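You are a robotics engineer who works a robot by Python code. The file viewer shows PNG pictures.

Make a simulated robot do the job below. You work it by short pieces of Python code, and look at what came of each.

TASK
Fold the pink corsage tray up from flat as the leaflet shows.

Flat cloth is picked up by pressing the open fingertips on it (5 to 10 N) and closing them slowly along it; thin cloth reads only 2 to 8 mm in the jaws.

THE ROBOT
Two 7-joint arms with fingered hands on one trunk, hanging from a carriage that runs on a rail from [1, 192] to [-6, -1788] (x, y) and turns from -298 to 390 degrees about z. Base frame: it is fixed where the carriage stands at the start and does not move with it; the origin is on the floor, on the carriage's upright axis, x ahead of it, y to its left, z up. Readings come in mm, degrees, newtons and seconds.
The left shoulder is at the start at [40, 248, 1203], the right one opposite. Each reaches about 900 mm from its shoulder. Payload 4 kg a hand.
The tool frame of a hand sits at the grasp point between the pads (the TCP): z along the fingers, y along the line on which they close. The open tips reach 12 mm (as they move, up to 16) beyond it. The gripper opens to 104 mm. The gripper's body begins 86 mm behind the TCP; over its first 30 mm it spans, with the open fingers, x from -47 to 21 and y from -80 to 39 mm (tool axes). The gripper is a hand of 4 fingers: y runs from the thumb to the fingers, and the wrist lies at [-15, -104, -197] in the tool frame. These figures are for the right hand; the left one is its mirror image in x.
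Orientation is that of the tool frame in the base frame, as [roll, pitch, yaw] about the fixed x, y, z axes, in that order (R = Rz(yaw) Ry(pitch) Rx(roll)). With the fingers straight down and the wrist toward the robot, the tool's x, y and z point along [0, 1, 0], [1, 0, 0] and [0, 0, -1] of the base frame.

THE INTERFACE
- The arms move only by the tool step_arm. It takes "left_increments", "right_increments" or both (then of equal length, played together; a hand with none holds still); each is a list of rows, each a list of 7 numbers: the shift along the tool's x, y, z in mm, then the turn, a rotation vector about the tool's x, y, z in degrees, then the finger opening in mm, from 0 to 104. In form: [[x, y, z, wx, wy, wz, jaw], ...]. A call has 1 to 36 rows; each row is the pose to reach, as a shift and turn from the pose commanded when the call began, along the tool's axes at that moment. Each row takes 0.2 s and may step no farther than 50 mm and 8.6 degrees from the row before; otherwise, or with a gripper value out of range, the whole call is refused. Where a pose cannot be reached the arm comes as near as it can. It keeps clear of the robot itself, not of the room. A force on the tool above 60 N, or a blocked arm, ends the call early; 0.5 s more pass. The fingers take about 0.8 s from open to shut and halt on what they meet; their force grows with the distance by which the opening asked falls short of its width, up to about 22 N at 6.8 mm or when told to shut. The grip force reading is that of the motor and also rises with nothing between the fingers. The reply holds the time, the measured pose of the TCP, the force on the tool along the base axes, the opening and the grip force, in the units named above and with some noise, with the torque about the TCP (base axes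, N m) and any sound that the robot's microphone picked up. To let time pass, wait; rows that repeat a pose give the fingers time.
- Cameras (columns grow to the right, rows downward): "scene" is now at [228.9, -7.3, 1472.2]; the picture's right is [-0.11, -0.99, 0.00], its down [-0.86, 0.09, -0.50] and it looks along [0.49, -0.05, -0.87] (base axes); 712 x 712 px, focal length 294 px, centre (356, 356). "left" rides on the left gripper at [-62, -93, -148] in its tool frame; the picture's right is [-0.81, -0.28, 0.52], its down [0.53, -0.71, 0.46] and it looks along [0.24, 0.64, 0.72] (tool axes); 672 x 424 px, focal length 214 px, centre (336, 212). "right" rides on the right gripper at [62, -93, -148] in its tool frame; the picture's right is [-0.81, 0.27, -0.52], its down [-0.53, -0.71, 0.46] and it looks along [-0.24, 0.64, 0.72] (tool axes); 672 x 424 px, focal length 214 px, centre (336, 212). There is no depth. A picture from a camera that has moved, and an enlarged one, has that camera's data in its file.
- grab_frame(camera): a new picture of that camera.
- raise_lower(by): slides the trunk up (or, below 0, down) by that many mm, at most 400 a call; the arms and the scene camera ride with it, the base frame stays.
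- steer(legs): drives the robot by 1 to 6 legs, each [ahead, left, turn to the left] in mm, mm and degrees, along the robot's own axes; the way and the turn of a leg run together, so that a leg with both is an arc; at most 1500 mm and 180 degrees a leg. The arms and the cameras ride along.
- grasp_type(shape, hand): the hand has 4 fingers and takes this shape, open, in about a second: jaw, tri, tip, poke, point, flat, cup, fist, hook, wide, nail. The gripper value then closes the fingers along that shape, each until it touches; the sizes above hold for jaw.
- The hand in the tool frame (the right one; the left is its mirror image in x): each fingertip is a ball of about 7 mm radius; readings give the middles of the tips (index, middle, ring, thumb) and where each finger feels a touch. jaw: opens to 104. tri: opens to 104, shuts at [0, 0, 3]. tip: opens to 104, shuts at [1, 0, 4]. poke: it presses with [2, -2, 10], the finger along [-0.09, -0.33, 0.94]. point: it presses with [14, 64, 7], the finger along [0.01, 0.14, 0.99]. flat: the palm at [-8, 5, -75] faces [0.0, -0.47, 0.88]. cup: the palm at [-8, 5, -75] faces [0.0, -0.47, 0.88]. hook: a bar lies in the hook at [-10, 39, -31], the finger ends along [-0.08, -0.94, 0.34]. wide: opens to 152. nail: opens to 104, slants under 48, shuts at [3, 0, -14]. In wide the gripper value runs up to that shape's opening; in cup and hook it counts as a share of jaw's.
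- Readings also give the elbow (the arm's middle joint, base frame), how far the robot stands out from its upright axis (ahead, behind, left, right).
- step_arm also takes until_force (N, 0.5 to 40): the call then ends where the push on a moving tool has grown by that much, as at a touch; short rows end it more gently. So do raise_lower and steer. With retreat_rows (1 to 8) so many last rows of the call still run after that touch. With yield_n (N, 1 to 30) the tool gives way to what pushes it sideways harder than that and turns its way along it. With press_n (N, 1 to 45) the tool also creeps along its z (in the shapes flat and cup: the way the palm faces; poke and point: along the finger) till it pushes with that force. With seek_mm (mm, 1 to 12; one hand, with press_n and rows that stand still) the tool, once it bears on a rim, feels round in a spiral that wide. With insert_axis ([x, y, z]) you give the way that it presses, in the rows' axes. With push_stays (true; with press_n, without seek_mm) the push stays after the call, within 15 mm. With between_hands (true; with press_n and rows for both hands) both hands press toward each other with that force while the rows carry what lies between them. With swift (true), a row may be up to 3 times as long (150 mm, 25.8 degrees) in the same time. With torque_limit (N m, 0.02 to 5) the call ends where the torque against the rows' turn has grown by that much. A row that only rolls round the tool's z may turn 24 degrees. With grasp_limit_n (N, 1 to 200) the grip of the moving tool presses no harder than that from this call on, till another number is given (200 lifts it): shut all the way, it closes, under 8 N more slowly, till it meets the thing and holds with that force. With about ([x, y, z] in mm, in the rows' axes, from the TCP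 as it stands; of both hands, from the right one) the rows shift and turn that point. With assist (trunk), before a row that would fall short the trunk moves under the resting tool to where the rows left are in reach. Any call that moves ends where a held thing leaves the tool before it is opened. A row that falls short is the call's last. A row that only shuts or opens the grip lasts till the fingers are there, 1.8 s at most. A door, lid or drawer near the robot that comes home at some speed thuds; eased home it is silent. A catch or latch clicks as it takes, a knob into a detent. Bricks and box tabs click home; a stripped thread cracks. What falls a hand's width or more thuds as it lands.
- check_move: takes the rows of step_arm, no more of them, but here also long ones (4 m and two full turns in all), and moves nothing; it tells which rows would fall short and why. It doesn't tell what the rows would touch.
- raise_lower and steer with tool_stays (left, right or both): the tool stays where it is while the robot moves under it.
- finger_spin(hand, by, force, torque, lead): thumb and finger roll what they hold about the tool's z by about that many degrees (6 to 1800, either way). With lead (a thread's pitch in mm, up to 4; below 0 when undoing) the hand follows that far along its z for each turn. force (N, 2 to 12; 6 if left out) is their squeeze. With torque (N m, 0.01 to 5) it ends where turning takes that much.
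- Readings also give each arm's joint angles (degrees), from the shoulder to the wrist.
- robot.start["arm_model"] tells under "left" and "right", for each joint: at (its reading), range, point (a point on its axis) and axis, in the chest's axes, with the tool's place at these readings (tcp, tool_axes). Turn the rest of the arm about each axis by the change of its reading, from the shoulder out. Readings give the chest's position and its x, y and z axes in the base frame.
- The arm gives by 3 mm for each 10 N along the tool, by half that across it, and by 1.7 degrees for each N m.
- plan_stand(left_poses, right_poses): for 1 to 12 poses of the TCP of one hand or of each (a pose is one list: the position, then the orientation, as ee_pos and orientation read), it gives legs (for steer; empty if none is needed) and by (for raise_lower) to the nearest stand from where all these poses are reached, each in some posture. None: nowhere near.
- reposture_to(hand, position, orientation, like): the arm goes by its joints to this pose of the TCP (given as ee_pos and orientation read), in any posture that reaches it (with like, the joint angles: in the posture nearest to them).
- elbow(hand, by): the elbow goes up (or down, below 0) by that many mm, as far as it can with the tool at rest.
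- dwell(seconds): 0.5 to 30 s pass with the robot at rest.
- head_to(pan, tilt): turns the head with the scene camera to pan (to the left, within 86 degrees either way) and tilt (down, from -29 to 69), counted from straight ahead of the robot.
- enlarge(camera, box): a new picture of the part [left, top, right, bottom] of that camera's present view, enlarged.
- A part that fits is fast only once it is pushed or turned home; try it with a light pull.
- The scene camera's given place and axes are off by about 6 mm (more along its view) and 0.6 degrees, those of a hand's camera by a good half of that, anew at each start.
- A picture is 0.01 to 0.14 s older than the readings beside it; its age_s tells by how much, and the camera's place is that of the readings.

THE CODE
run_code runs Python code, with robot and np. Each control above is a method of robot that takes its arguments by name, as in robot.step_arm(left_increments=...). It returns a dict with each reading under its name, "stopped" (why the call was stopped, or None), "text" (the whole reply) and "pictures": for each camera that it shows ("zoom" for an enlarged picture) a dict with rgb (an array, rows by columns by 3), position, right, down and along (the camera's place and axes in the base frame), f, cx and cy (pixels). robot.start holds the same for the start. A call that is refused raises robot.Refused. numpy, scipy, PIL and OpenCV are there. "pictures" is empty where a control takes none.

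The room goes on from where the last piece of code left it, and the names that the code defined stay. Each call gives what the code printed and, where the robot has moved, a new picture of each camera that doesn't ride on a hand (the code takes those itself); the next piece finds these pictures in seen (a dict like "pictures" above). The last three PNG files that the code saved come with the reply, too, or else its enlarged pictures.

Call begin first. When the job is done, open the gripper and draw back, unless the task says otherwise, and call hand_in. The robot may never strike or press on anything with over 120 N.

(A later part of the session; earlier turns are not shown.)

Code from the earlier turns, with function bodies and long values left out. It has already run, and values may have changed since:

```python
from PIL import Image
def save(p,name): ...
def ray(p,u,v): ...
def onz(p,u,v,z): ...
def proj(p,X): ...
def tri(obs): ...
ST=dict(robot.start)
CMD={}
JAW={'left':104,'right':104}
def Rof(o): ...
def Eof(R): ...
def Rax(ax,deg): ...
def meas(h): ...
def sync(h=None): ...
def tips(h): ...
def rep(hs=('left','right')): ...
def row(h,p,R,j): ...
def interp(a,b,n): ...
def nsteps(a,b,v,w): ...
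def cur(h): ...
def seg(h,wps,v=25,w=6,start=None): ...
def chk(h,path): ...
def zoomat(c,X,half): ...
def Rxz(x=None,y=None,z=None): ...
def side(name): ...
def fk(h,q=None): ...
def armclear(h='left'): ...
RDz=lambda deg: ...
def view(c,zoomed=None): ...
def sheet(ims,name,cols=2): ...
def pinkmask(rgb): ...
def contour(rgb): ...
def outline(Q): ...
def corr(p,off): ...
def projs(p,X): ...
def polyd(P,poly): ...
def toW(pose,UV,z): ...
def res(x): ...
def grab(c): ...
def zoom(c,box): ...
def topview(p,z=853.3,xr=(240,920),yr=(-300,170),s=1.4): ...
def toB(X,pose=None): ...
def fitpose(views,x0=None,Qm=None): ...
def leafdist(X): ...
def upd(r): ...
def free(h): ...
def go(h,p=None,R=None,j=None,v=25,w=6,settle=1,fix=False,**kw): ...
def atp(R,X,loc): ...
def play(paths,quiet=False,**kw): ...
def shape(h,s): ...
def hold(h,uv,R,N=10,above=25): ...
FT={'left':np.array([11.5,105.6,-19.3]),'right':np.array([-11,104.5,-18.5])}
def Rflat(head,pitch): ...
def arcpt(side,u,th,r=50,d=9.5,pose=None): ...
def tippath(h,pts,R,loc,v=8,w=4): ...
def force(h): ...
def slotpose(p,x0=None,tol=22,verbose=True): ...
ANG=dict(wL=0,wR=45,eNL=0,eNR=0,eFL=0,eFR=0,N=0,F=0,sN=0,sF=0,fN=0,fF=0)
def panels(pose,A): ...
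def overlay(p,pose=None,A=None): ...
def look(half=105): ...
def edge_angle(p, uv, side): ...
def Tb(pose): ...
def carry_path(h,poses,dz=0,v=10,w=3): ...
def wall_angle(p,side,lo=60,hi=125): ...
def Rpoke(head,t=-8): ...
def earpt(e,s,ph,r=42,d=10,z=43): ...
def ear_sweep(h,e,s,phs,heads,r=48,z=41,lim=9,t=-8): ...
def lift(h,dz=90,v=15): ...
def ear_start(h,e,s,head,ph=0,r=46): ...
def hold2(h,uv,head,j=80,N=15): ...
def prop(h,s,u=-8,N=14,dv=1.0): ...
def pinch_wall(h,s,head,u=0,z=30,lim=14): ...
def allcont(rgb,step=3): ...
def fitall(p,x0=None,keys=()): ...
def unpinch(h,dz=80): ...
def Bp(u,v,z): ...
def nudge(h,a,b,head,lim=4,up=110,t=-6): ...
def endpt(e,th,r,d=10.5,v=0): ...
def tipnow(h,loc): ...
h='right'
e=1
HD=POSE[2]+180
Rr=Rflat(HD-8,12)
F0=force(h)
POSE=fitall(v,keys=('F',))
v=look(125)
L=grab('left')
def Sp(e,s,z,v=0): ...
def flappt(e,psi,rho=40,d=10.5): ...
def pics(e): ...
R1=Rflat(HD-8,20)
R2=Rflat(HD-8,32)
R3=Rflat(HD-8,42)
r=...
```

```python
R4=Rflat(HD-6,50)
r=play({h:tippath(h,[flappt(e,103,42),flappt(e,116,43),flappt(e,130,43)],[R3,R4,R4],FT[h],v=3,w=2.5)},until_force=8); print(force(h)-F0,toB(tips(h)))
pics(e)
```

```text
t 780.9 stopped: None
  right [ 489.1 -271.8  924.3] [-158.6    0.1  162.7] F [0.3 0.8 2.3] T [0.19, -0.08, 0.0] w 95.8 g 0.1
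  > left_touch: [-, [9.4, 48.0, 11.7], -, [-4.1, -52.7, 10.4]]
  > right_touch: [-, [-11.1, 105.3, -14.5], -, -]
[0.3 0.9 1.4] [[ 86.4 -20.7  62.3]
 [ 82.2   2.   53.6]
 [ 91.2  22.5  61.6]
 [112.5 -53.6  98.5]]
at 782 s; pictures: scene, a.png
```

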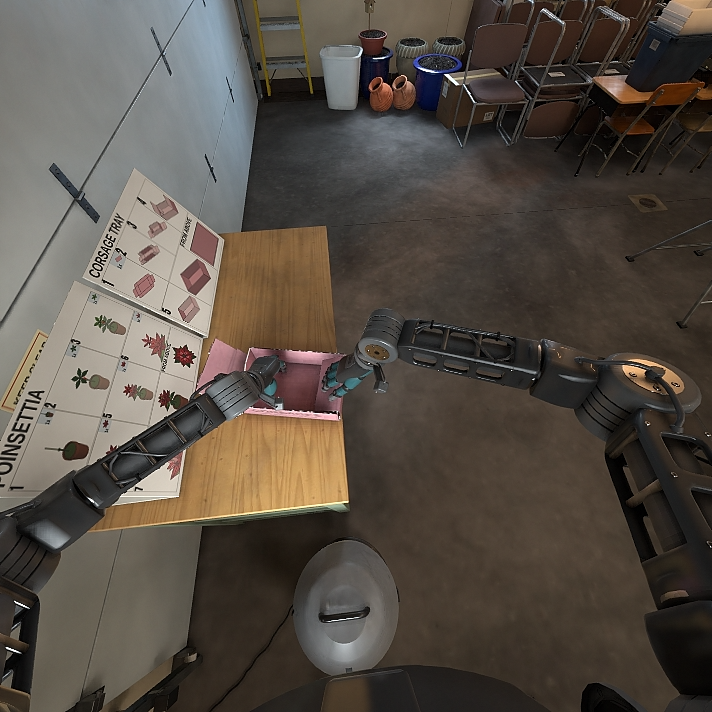

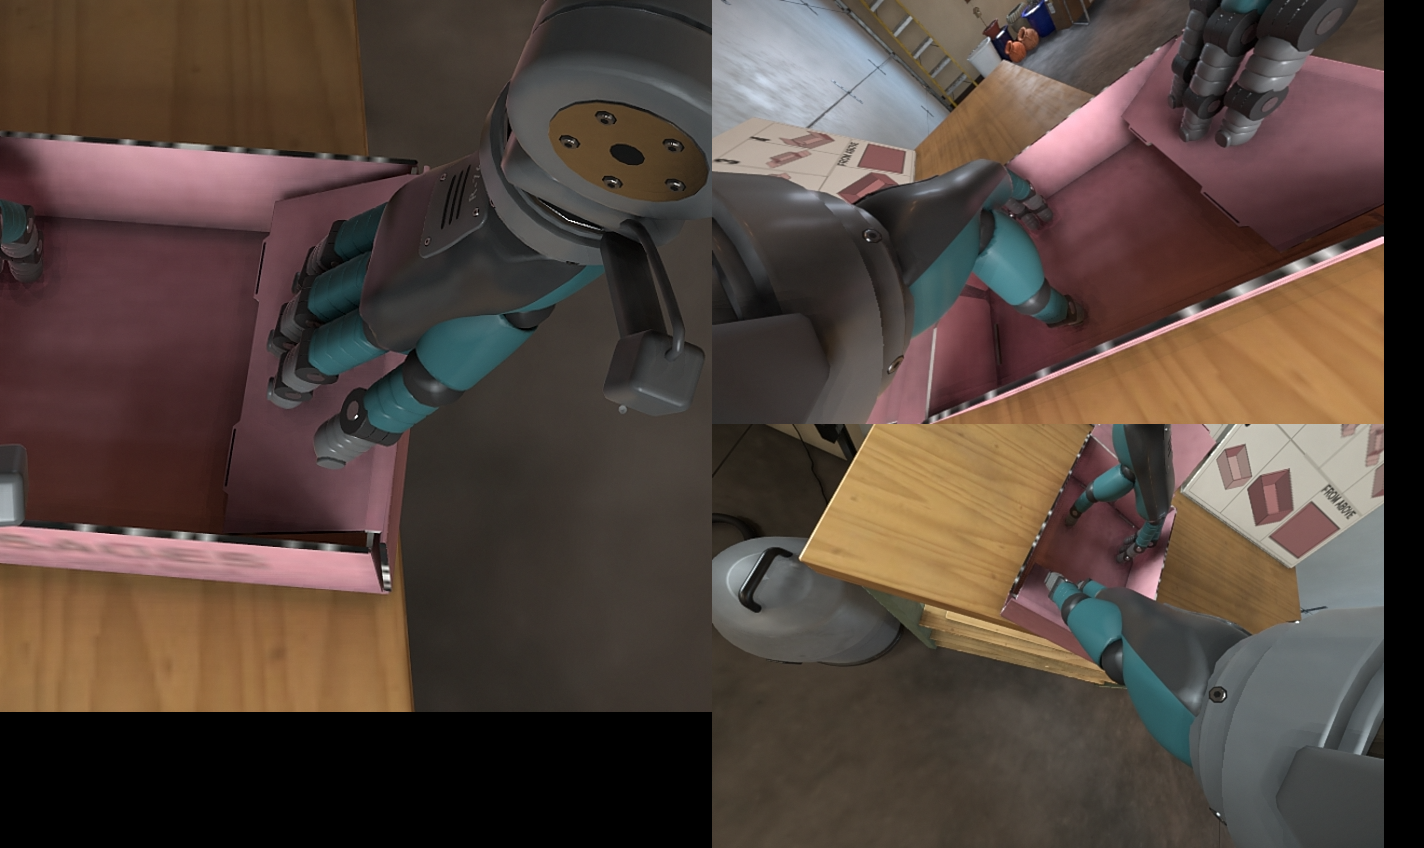

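```python
play({h:tippath(h,[flappt(e,105,42),Sp(e,38,90),Sp(e,25,115),Sp(e,0,150),Sp(e,-80,170)],[R4,R3,R3,R3,R3],FT[h],v=7,w=3)},quiet=True)
go(h,atp(R3,Sp(e,-130,170),FT[h]),R3,quiet=True)
shape(h,'jaw')
ANG.update(F=62,sF=42,fF=42); v=zoomat('scene',Bp(e*120,0,50),60); sheet([v['rgb'],overlay(v)],'a.png'); L=grab('left'); sheet([L['rgb'],overlay(L)],'b.png')
```

```text
at 790 s; pictures: scene, a.png, b.png
```

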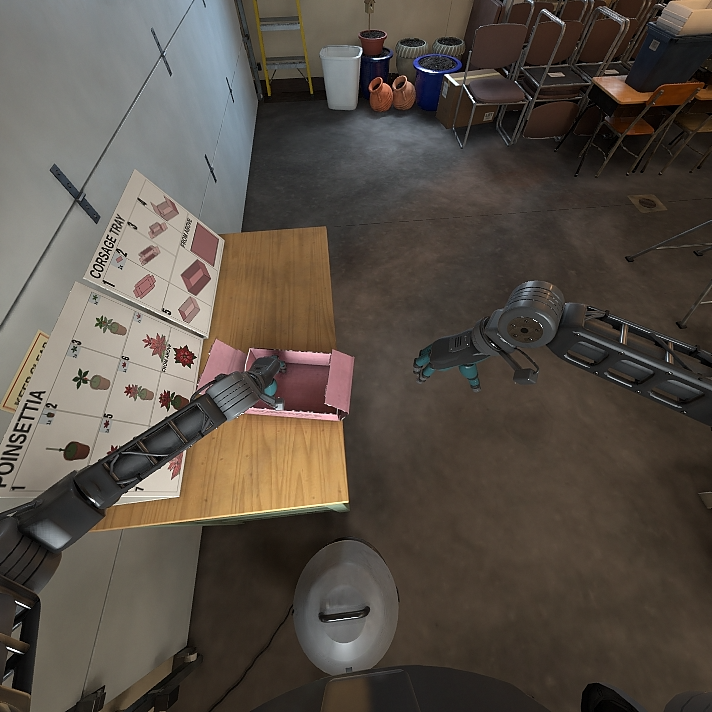

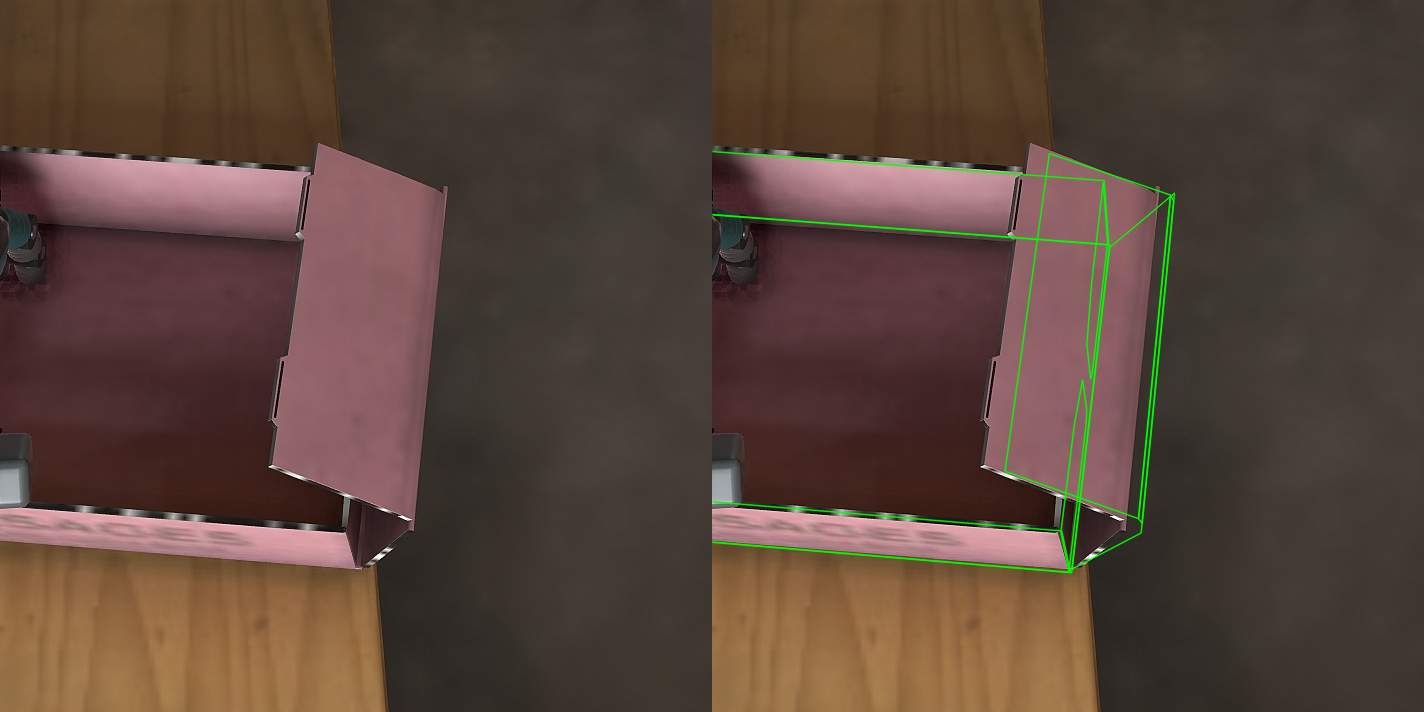

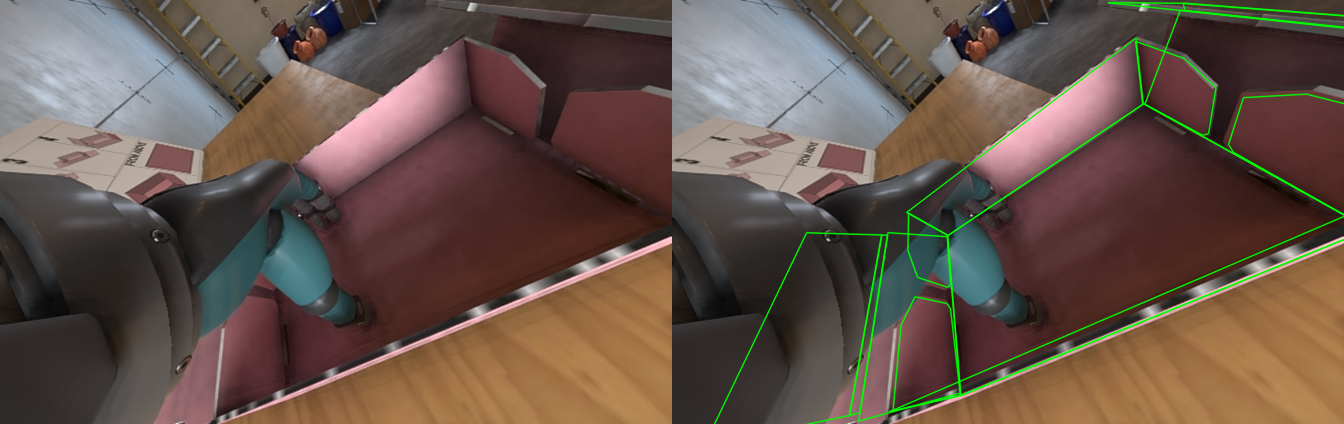

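```python
def jawpose(e,T,tau,j,v=0):
    R=RDz(HD)@Rax([1,0,0],-tau)
    return (Sp(e,T[0],T[1],v)-R@np.array([0,-(j/2+7),2.5]),R,j)
def SZ(h,e): t=toB(tips(h)); return np.c_[126-e*t[:,0],t[:,2],t[:,1]]
sync(h)
path=seg(h,[jawpose(e,(-130,45),54,104),jawpose(e,(-60,31),54,104)],14,5)
print(chk(h,path+seg(h,[jawpose(e,(-10,31),48,104),jawpose(e,(-10,31),0,12)],start=path[-1])))
r=play({h:path},until_force=4); print(SZ(h,e)); F0=force(h)
if not r['stopped']:
    sync(h); r=play({h:seg(h,[jawpose(e,(-30,31),52,104),jawpose(e,(-11,31),48,104)],3,1)},until_force=9); print(force(h)-F0); print(SZ(h,e))
pics(e)
```

```text
every row is in reach
right fingertips at the last pose, as now bent (base frame): [[526.0, -153.0, 882.0], [543.0, -156.0, 880.0], [560.0, -157.0, 885.0], [503.0, -263.0, 880.0]]
t 799.9 stopped: None
  right [ 515.1 -243.3  931.3] [126.1  -0.3 169. ] F [ 0.3 -0.1  0.1] T [-0.01, -0.02, 0.01] w 102.1 g 0.1
  > left_touch: [-, [9.5, 48.0, 11.6], -, [-3.1, -53.4, 10.9]]
[[  9.9 127.1  -6.3]
 [ 11.3 126.9  10.4]
 [  9.2 129.8  26.4]
 [-60.6  31.4  -0.8]]
t 804.9 stopped: None
  right [ 526.3 -191.   925.6] [131.7   0.1 168.8] F [-0.2 -2.6  1. ] T [-0.09, 0.01, 0.01] w 97.1 g 0.1
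  > left_touch: [-, [11.1, 48.0, 12.4], -, [-3.9, -54.3, 9.5]]
  > right_touch: [-, -, -, [-0.6, -55.2, 5.9]]
[-0.8 -1.9  1.4]
[[ 67.8 117.3  -5.6]
 [ 69.2 117.   11.1]
 [ 67.3 120.3  27. ]
 [-11.6  30.3   0.4]]
at 806 s; pictures: scene, a.png
```

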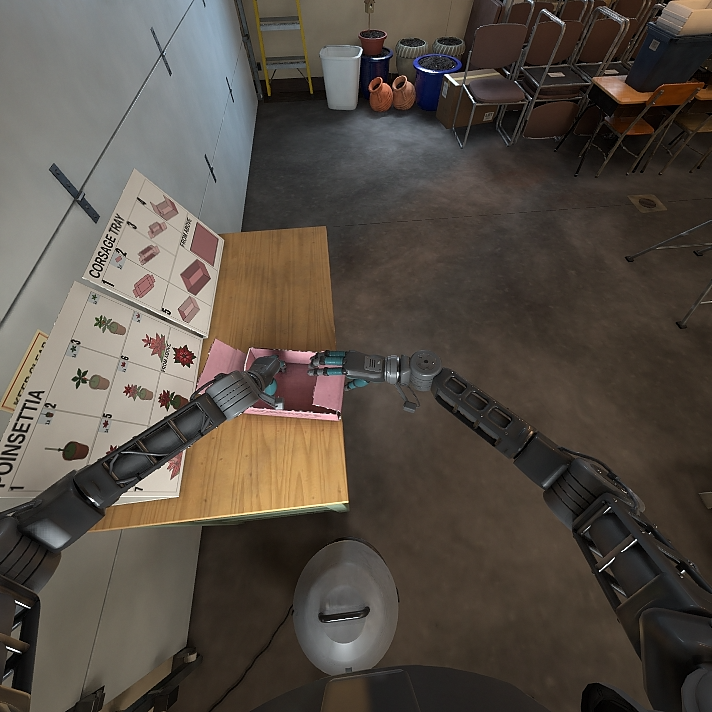

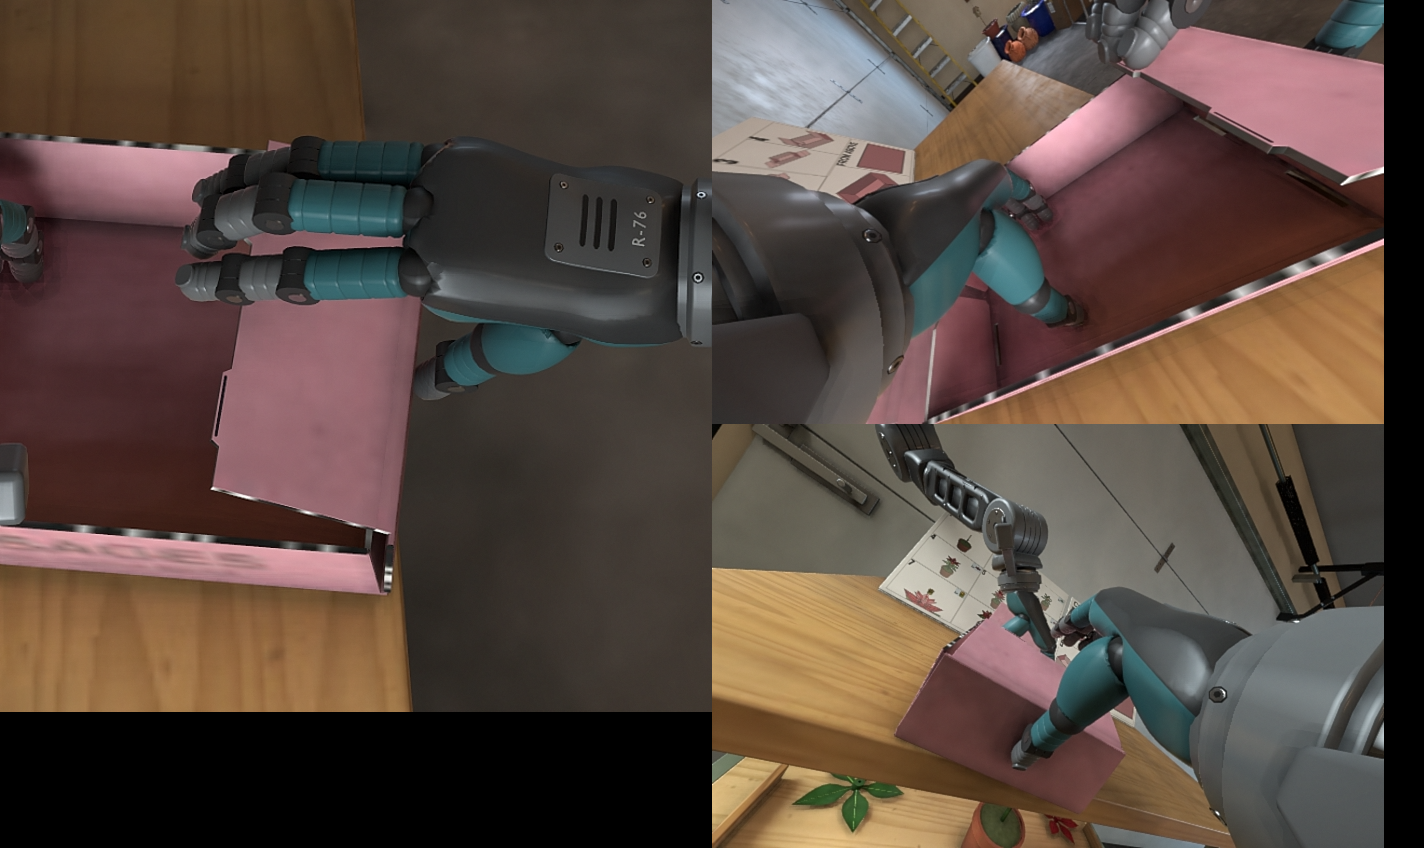

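```python
def rollpose(e,psi,T=(-8.5,30),rho=41,d=9):
    t=np.radians(psi); F=np.array([4*min(psi,180)/180+rho*np.sin(t)-d*np.cos(t),68+3*np.sin(t)+rho*np.cos(t)+d*np.sin(t)])
    D=F-np.array(T); return jawpose(e,T,np.degrees(np.arctan2(D[1],D[0])),np.linalg.norm(D)-14)
for ps in [70,90,105,120,135,150,165,180]: q=rollpose(e,ps); print(ps,round(q[2],1),Eof(q[1]))
r=play({h:seg(h,[jawpose(e,(-9,30),50,80),rollpose(e,85)],2.5,1)},until_force=9); print(force(h)-F0); print(SZ(h,e))
if not r['stopped']:
    r=play({h:seg(h,[rollpose(e,ps) for ps in [100,112,124,135]],3,2.5)},until_force=9); print(force(h)-F0); print(SZ(h,e))
pics(e)
```

```text
70 64.0 [125.7   0.  168.9]
90 57.8 [135.8   0.  168.9]
105 51.6 [143.5   0.  168.9]
120 44.3 [151.4   0.  168.9]
135 36.0 [159.5  -0.  168.9]
150 27.0 [168.    0.  168.9]
165 17.5 [177.3   0.  168.9]
180 7.7 [-172.1    0.   168.9]
t 808.6 stopped: None
  right [ 524.  -201.   908.8] [132.9  -0.1 168.6] F [ 0.5 -0.3  0. ] T [0.02, -0.03, 0.0] w 94.4 g 5.6
  > left_touch: [-, [10.4, 47.8, 12.8], -, [-4.0, -53.9, 10.7]]
  > right_touch: [[5.3, 43.9, 10.9], -, -, -]
[ 0.3 -0.7  0.7]
[[ 53.1  89.8  -4.3]
 [ 56.8  97.3  11.7]
 [ 50.7  96.2  28.7]
 [-10.1  22.7  -0.5]]
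t 811.0 stopped: stopped in row 3 (right hand): the held thing left the tool; the commanded pose is now the measured one
  right [ 523.6 -201.1  906.7] [135.6   0.5 168.6] F [ 0.4 -0.4  0.7] T [0.06, -0.04, 0.02] w 94.4 g 5.7
  > left_touch: [-, [9.8, 47.8, 12.3], -, [-4.4, -52.7, 10.8]]
  > right_touch: [[5.5, 44.8, 10.6], -, -, -]
[-0.  -0.4  0.5]
[[ 54.8  86.3  -5.5]
 [ 58.7  93.2  11.1]
 [ 53.2  92.3  27.5]
 [-11.8  22.   -0.4]]
at 815 s; pictures: scene, a.png
```

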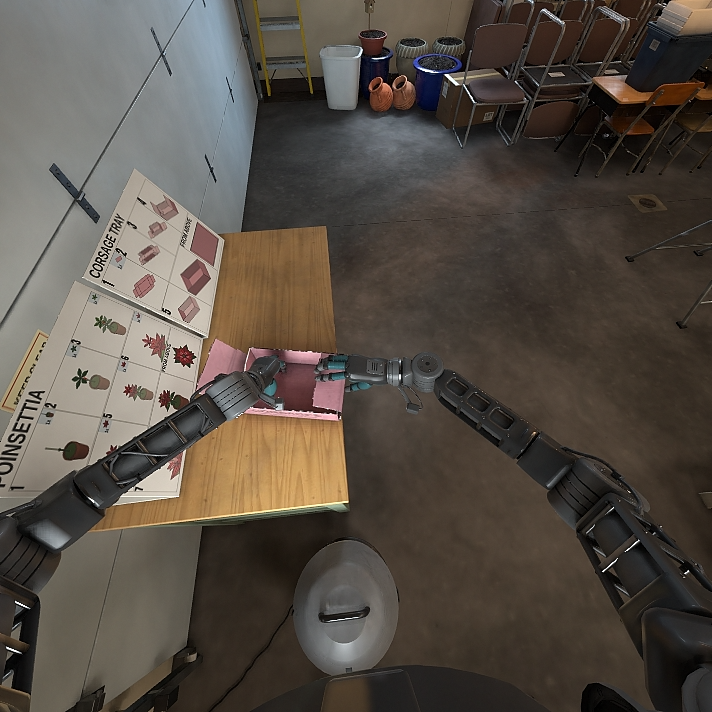

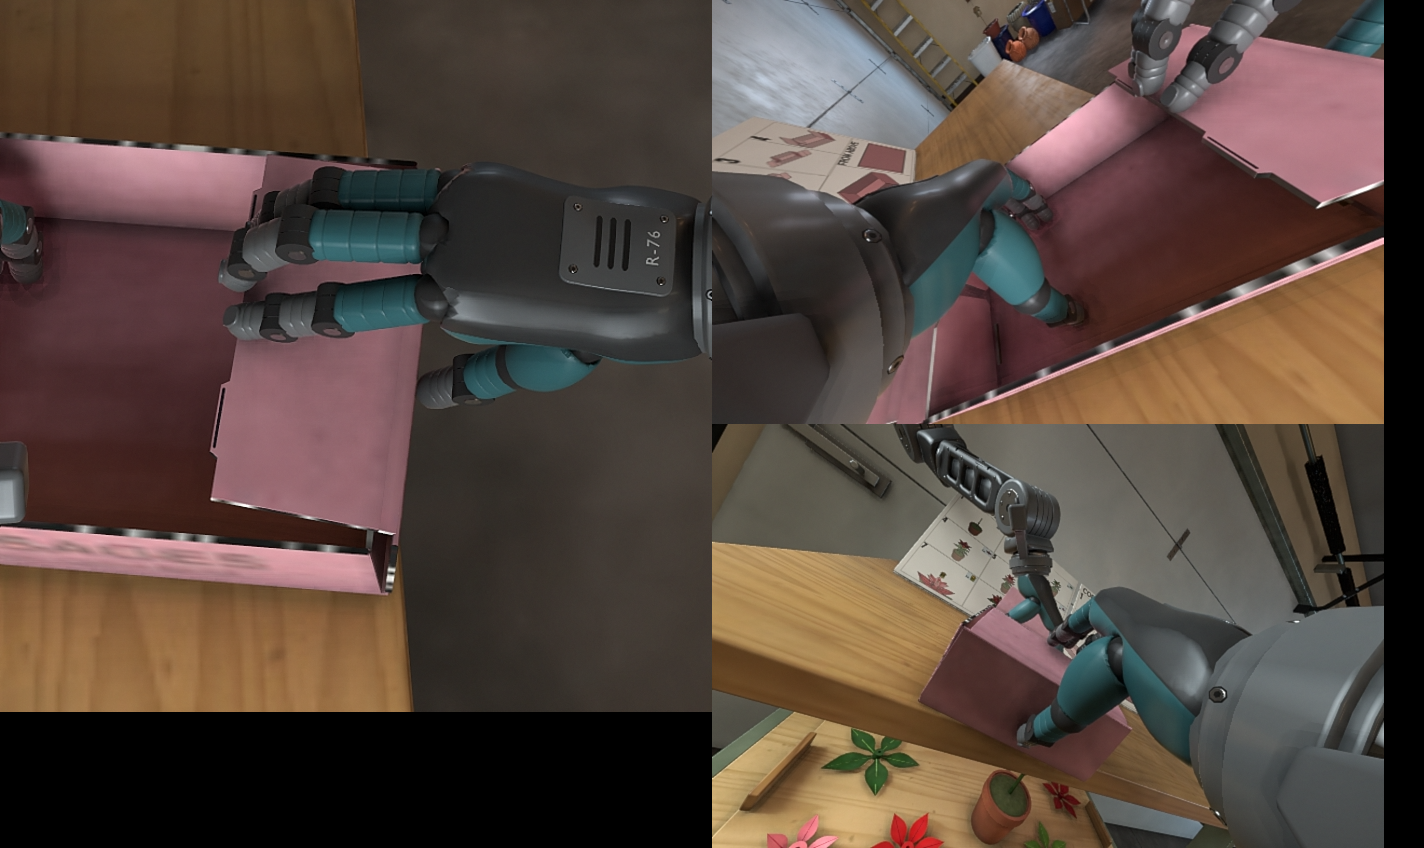

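```python
def fing(): print('   w',ST[h+'_gripper_width'],'g',ST[h+'_grip_force'],ST[h+'_fingertips'],ST.get(h+'_touch'),ST['stopped'])
fing(); sync(h)
for j in [74,66]:
    play({h:[(CMD[h][0],CMD[h][1],j)]*4},quiet=True,grasp_limit_n=10); fing()
print(SZ(h,e))
```

```text
w 94.4 g 5.0 [[5.2, 48.3, 5.8], [-11.4, 55.9, 3.8], [-27.9, 51.3, 0.7], [0.4, -44.3, 5.2]] [[5.8, 44.0, 11.6], None, None, None] None
   w 94.4 g 5.2 [[5.2, 48.3, 5.8], [-11.4, 55.9, 3.8], [-27.9, 51.3, 0.7], [0.4, -44.3, 5.2]] [[5.8, 45.4, 9.5], None, None, None] None
   w 94.4 g 5.5 [[5.2, 48.3, 5.8], [-11.4, 55.9, 3.8], [-27.9, 51.3, 0.7], [0.4, -44.3, 5.2]] [[5.7, 45.0, 10.5], None, None, None] None
[[ 54.6  86.3  -5.5]
 [ 58.6  93.2  11. ]
 [ 53.1  92.3  27.5]
 [-12.   22.   -0.2]]
at 828 s; pictures: scene
```

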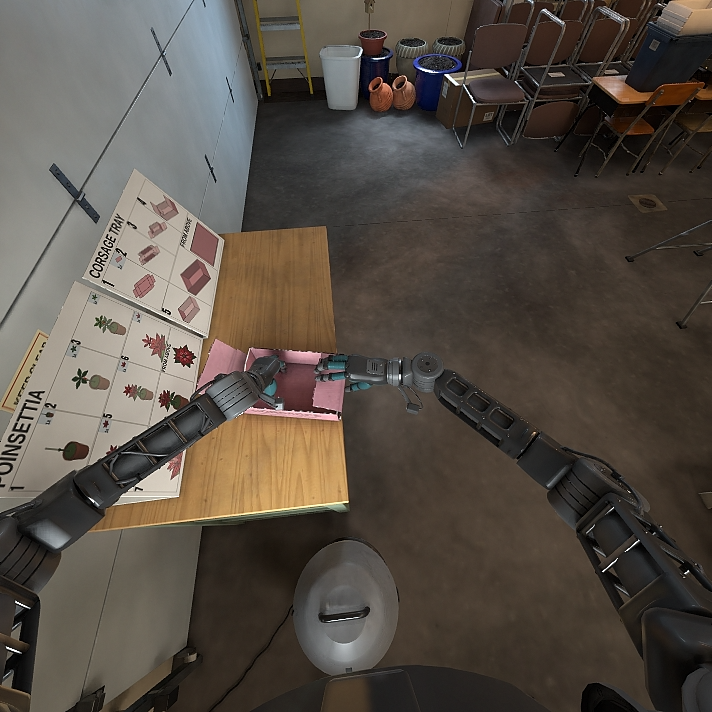

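```python
sync(h); play({h:[(CMD[h][0],CMD[h][1],104)]*3},quiet=True,grasp_limit_n=200); fing()
sync(h); play({h:seg(h,[jawpose(e,(-25,32),54,104),jawpose(e,(-70,36),55,104),jawpose(e,(-130,45),55,104)],8,3)},quiet=True)
go(h,j=30,quiet=True,settle=2); fing()
sync(h); r=play({h:seg(h,[jawpose(e,(-60,54),56,30)],10,3)},until_force=4); F0=force(h); print(SZ(h,e))
sync(h); r=play({h:seg(h,[jawpose(e,(-30,51),56,30),jawpose(e,(-9,52),45,30)],2.5,1.5)},until_force=9); print(force(h)-F0); print(SZ(h,e)); fing()
pics(e)
```

```text
w 96.7 g 0.1 [[6.7, 56.3, 2.8], [-10.8, 59.1, 4.0], [-28.8, 59.7, 0.7], [-0.5, -59.3, 1.1]] None None
   w 40.8 g 8.2 [[6.3, 27.8, 3.7], [-11.5, 27.9, 3.6], [-27.6, 30.2, 0.2], [0.3, -25.1, 3.0]] None None
t 844.3 stopped: None
  right [ 511.8 -265.3  922.4] [124.4   0.1 169. ] F [ 0.3 -0.4  0.1] T [0.01, 0.02, -0.01] w 28.8 g 0.1
  > left_touch: [-, [10.0, 47.5, 12.5], -, [-4.0, -53.9, 9.9]]
[[-33.3  88.7  -5.9]
 [-33.6  88.1  11.2]
 [-36.6  91.7  28. ]
 [-60.7  52.1   0.1]]
t 849.8 stopped: None
  right [ 521.5 -214.7  920.5] [134.9   0.2 168.8] F [-0.2 -1.   1.1] T [0.02, 0.0, 0.01] w 29.3 g 0.2
  > left_touch: [-, [9.6, 47.6, 11.2], -, [-3.7, -53.6, 9.9]]
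  > right_touch: [-, [-8.5, 20.8, 11.1], -, [-0.3, -18.0, 8.5]]
[-0.7 -1.   0.6]
[[ 20.9  83.4  -6. ]
 [ 20.3  82.9  11.1]
 [ 18.   87.   27.9]
 [-12.8  52.4  -0.1]]
   w 29.2 g 0.1 [[6.2, 22.3, 4.1], [-10.9, 21.6, 4.1], [-27.7, 22.8, -0.4], [0.3, -23.4, 2.1]] [None, [-9.0, 20.1, 12.1], None, [-0.1, -17.9, 7.9]] None
at 851 s; pictures: scene, a.png
```

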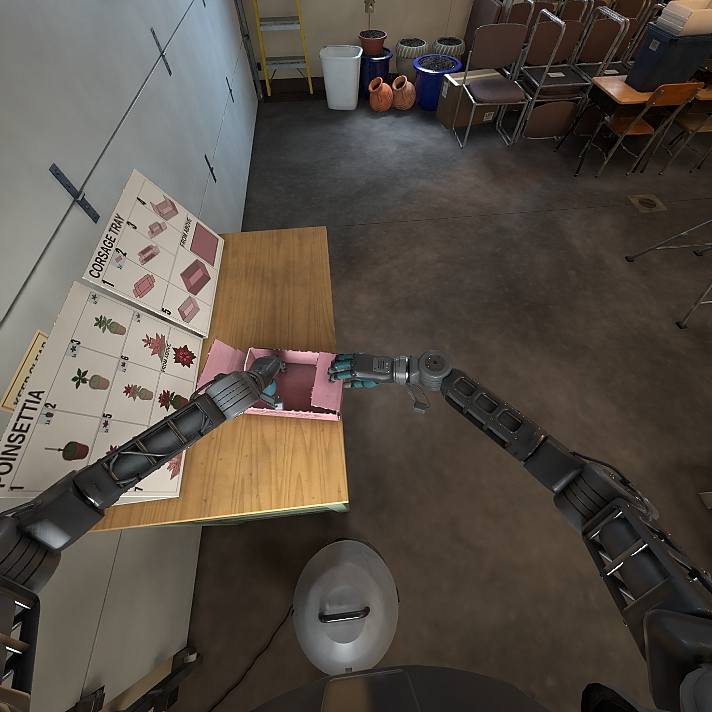

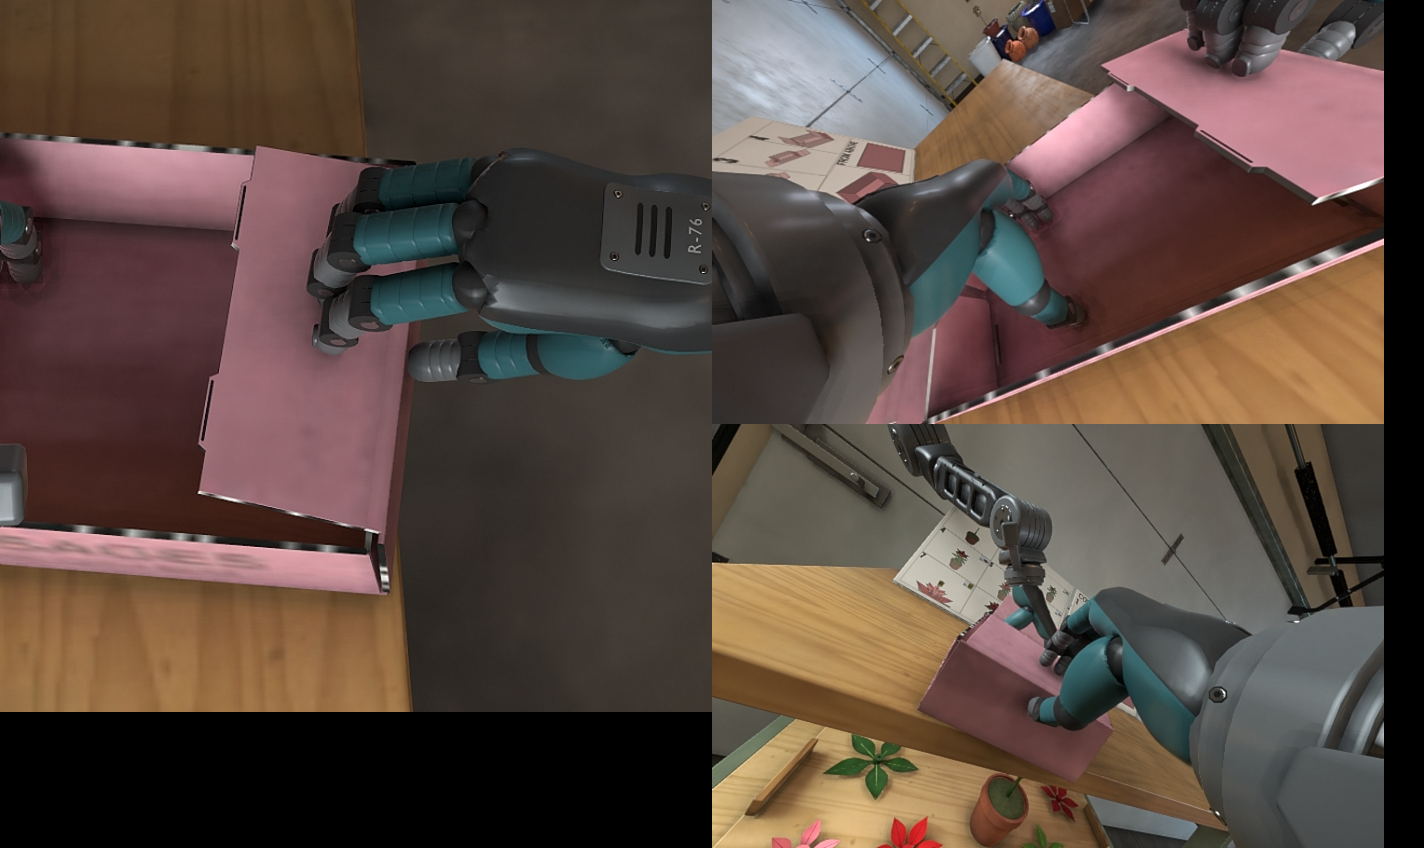

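```python
def clip(steps,lim=12,v=2,w=2):
    r=play({h:seg(h,[jawpose(e,(s,z),tau,JAW[h]) for s,z,tau in steps],v,w)},until_force=lim,quiet=True)
    txt=[l for l in r['text'].split('\n') if any(w in l.lower() for w in['sound','click','heard','crack'])]
    print(steps[-1],r['stopped'],txt,'F',force(h)-F0,'T',ST[h+'_ft_torque']); print(SZ(h,e)[[1,3]].tolist()); fing(); return r
def SZ(h,e): t=toB(tips(h)); return np.c_[126-e*t[:,0],t[:,2],t[:,1]].round(1)
r=clip([(-9,48,35),(-9,43,25)])
if not r['stopped']: r=clip([(-9,38,12),(-9,32,0)])
pics(e)
```

```text
(-9, 43, 25) None [] F [-0.6 -0.5  2.3] T [0.01, -0.03, 0.02]
[[31.4, 59.7, 11.9], [-10.4, 42.9, -0.4]]
   w 30.3 g 0.0 [[6.4, 21.3, 2.8], [-11.9, 21.6, 4.6], [-27.7, 22.8, -0.4], [0.3, -23.4, 2.1]] [None, [-12.7, 20.5, 11.6], None, [-0.1, -15.3, 6.0]] None
(-9, 32, 0) None [] F [-0.2  0.7  2.4] T [0.0, 0.0, 0.02]
[[33.0, 33.8, 10.8], [-9.7, 34.5, 1.3]]
   w 30.8 g 6.1 [[5.9, 21.6, 4.6], [-9.8, 22.1, 3.0], [-28.1, 20.6, 0.6], [-0.5, -20.6, 2.0]] [[5.8, 16.8, 7.0], [-10.6, 16.3, 7.0], [-28.4, 15.3, 4.5], [-0.1, -15.1, 2.4]] None
at 858 s; pictures: scene, a.png
```

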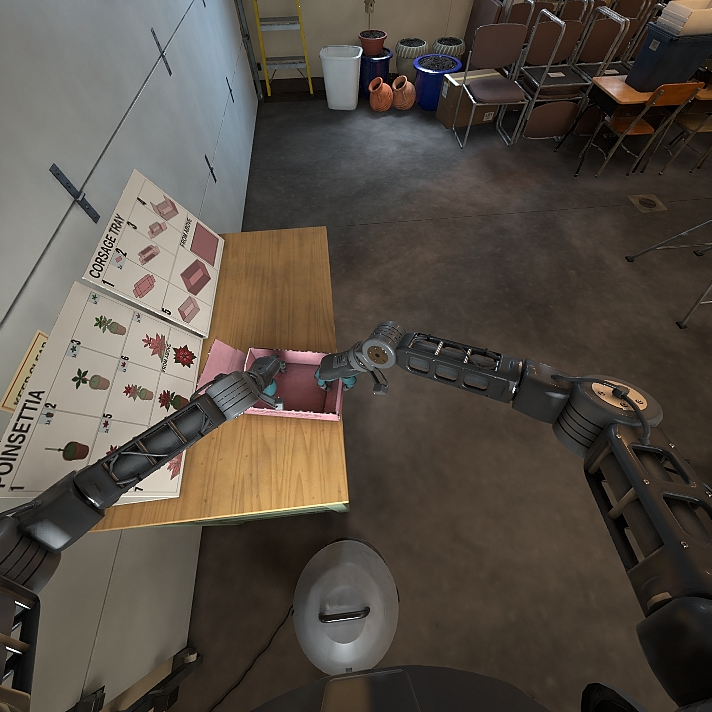

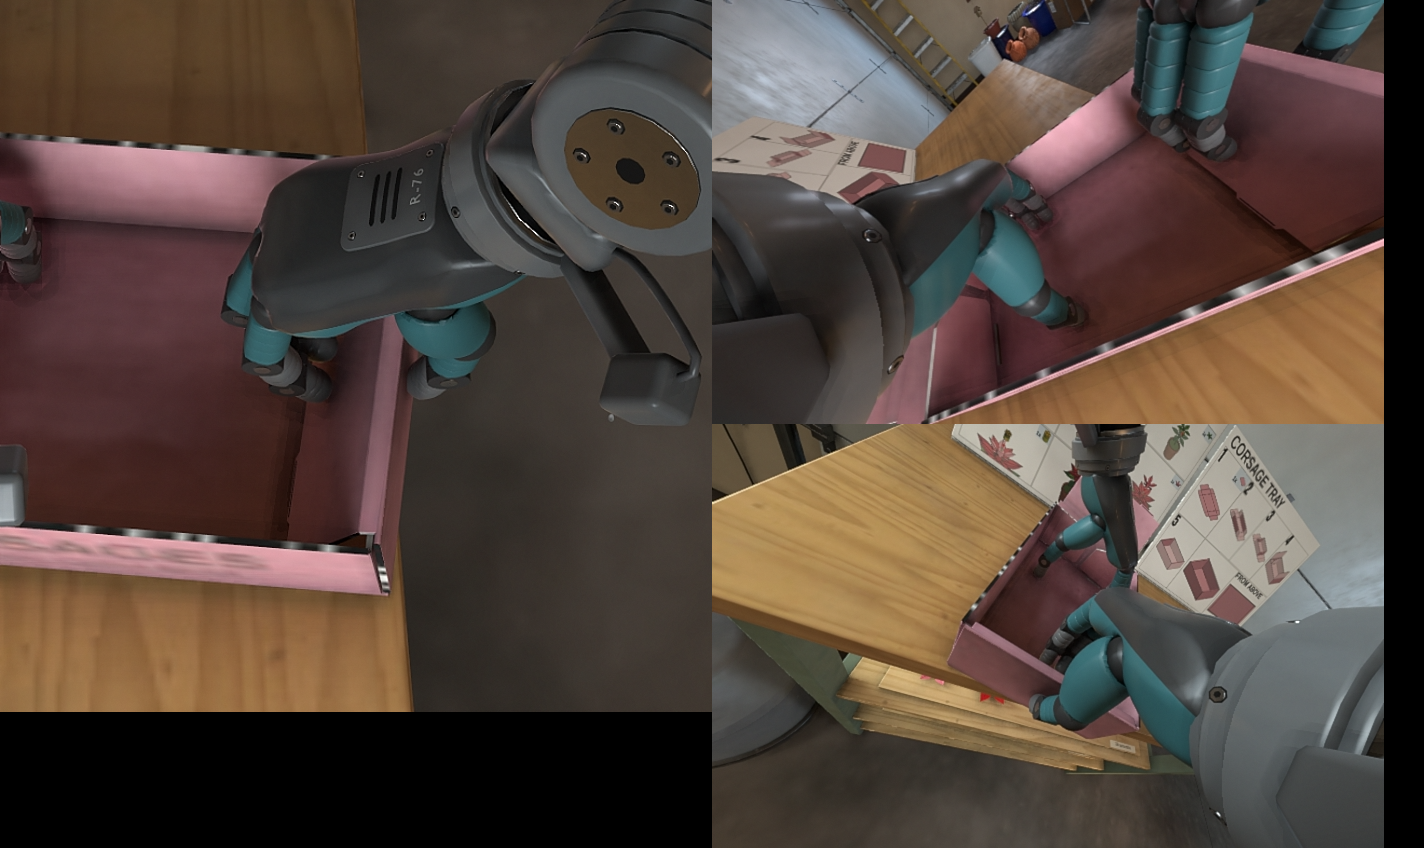

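```python
r=clip([(-9,35,-12),(-9,41,-22)])
if not r['stopped']: r=clip([(-14,47,-31)],v=1.5,w=1.2)
pics(e)
```

```text
(-9, 41, -22) None [] F [ 0.4 -0.7  0. ] T [0.1, -0.02, 0.02]
[[29.5, 24.2, 12.4], [-11.7, 42.1, 0.5]]
   w 27.8 g 0.9 [[6.0, 22.3, 3.8], [-12.0, 21.2, 4.8], [-27.6, 17.1, 0.1], [-0.4, -23.7, 3.3]] [None, [-14.5, 19.4, 12.5], [-30.3, 14.8, 7.5], [0.3, -24.5, -21.1]] None
(-14, 47, -31) None [] F [0.9 5.2 1.9] T [0.24, -0.13, 0.13]
[[26.8, 24.0, 9.8], [-14.3, 49.3, -0.6]]
   w 28.7 g 0.4 [[5.8, 23.0, 4.5], [-10.8, 24.5, 4.5], [-28.4, 19.3, 1.2], [-0.4, -23.7, 3.3]] [[7.0, 19.0, 8.3], [-12.2, 23.1, 12.6], [-32.0, 18.2, 7.4], [0.2, -22.9, -14.1]] None
at 865 s; pictures: scene, a.png
```

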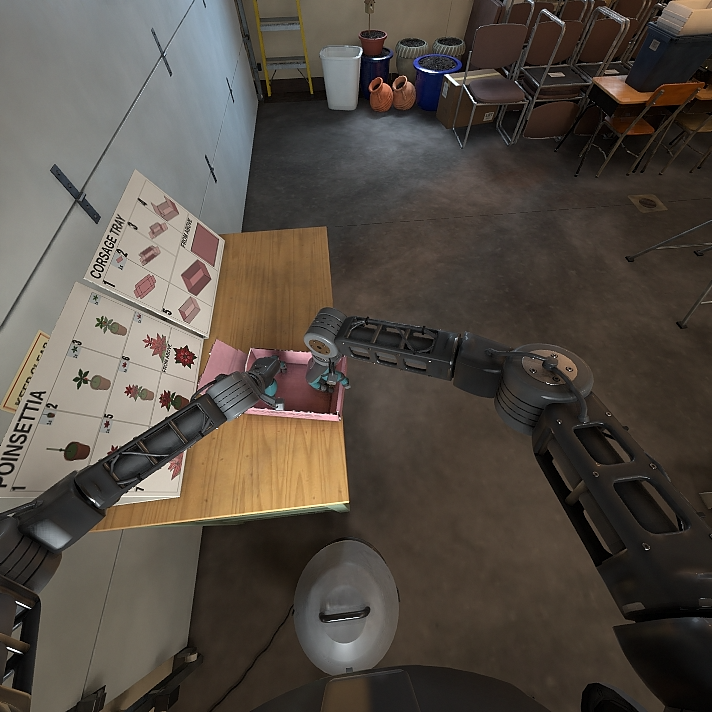

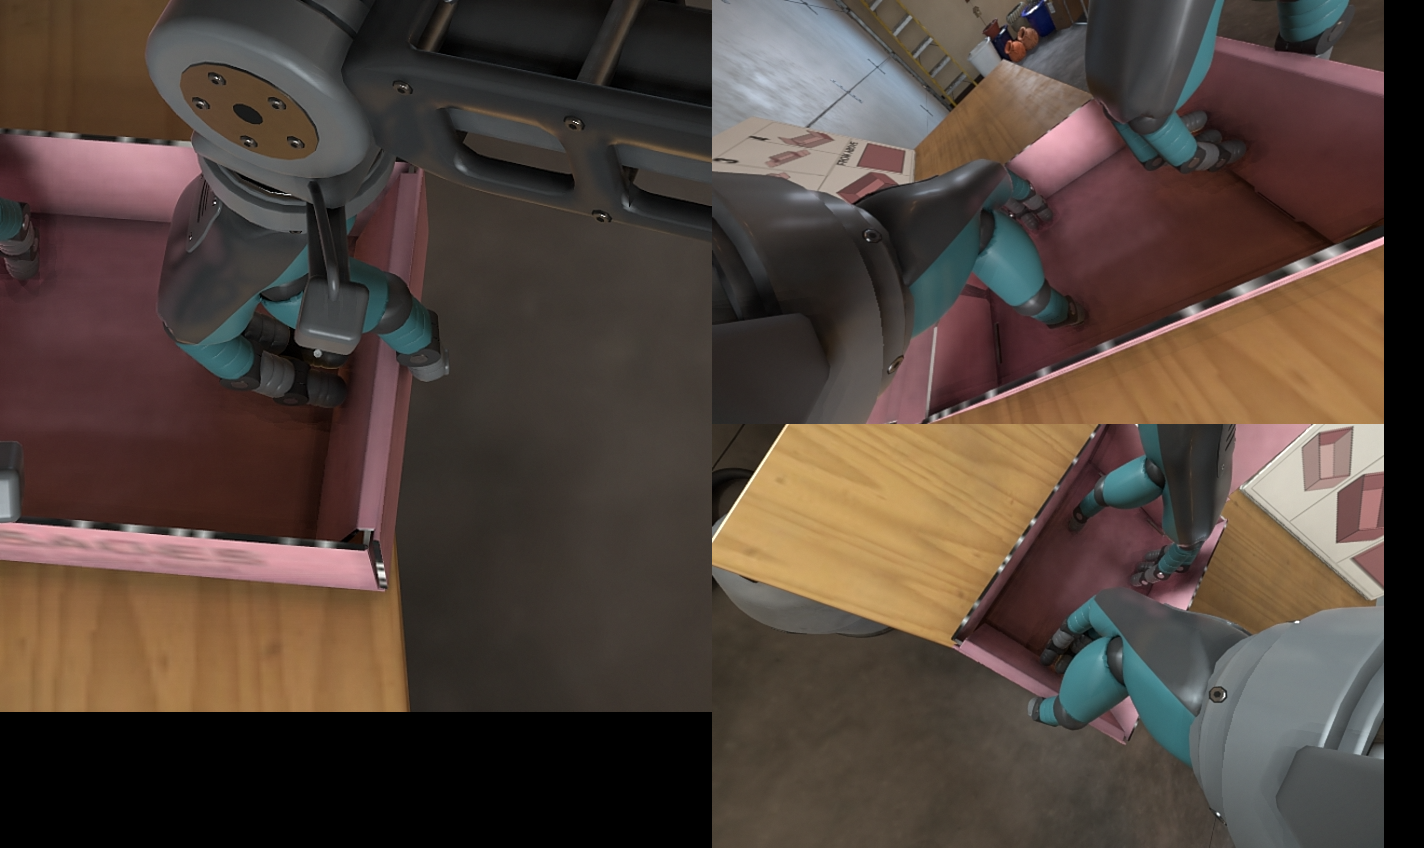

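```python
def tabs(e):
    a=zoomat('left',Sp(e,12,8,-e*40),70); b=zoomat('scene',Sp(e,10,30,-e*40),30); c=zoomat('right',Sp(e,12,30,-e*40),80)
    g=lambda im:np.clip(255*(im/255.)**0.6,0,255).astype('u1')
    sheet([g(b['rgb']),np.vstack([g(a['rgb']),g(c['rgb'])])],'b.png'); return a,b,c
a,b,c=tabs(e)
```

```text
at 865 s; pictures: b.png
```

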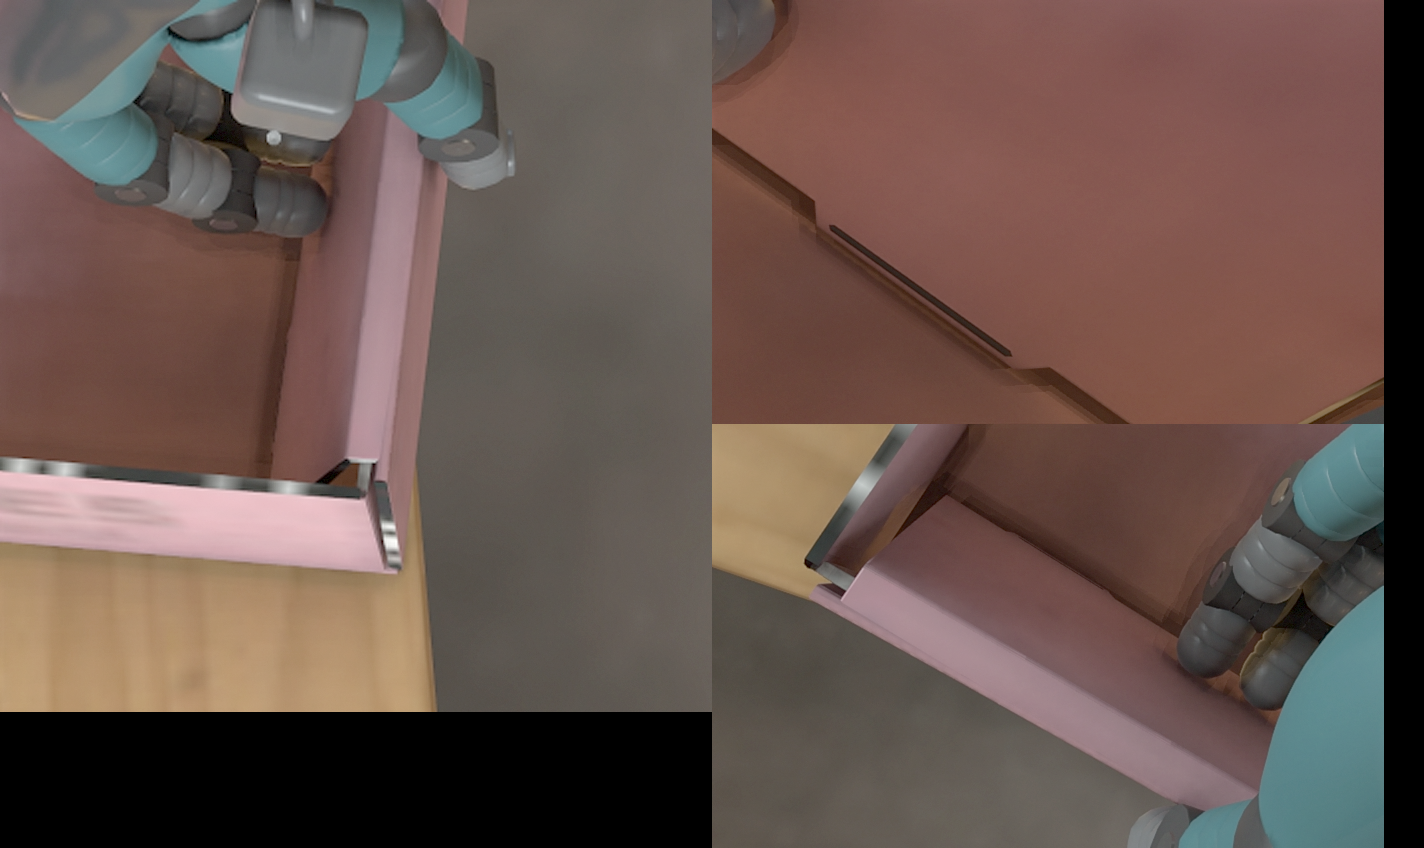

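```python
print('tab s',126-e*toB(onz(a,198,298,853))[0])
for st in [(-15,49,-35),(-16,51,-39)]:
    r=clip([st],v=1.2,w=1,lim=14)
    if r['stopped']: break
print(r['text'][-600:])
a,b,c=tabs(e)
```

```text
tab s 26.22505883835788
!! off right 4.4
(-15, 49, -35) None [] F [1.2 5.9 1.9] T [0.39, -0.13, 0.15]
[[25.9, 22.9, 9.4], [-15.2, 49.7, -2.0]]
   w 29.4 g 0.1 [[5.8, 23.0, 4.5], [-10.8, 24.5, 4.5], [-28.4, 19.3, 1.2], [0.5, -24.6, 5.0]] [[6.3, 18.8, 9.6], [-12.0, 24.0, 12.1], [-32.6, 18.2, 8.3], [0.0, -24.2, -12.2]] None
!! off right 5.9
(-16, 51, -39) None [] F [0.7 7.3 3. ] T [0.53, -0.12, 0.09]
[[23.3, 22.5, 10.4], [-15.6, 53.5, -0.4]]
   w 32.3 g 5.1 [[6.0, 23.0, 4.1], [-11.4, 25.5, 4.6], [-27.4, 18.2, -0.3], [-0.8, -24.3, 3.5]] [[8.7, 24.6, 11.2], [-10.6, 25.0, 12.4], [-31.2, 17.9, 8.2], [0.1, -24.1, -9.5]] None
6, 4.4], [-27.8, 18.7, 0.0], [-0.1, -26.6, 4.3]]
right_touch: [[9.1, 24.1, 11.1], [-10.8, 25.1, 11.6], [-31.8, 18.0, 7.7], [0.1, -24.3, -9.6]]
right_joint angles: [74.1, 3.5, -97.4, 62.5, 78.8, -75.7, -17.3]
right_elbow: [350.4, -460.7, 1205.4]
right joints allow a turn about the tool's z of: [70.0, -30.0]
trunk travel left (down, up): [-420.0, 343.0]
robot x, y, heading: [-2.9, -224.7, 0.2]
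stands out: [627.0, 94.0, 542.0, 312.0]
chest position: [0.0, -220.6, 1299.2]
chest axes: [[1.0, 0.0002, 0.001], [-0.0002, 1.0, 0.0012], [-0.001, -0.0012, 1.0]]
head pan, tilt: [-6.0, 60.3]
stops so far: 1
at 869 s; pictures: scene, b.png
```

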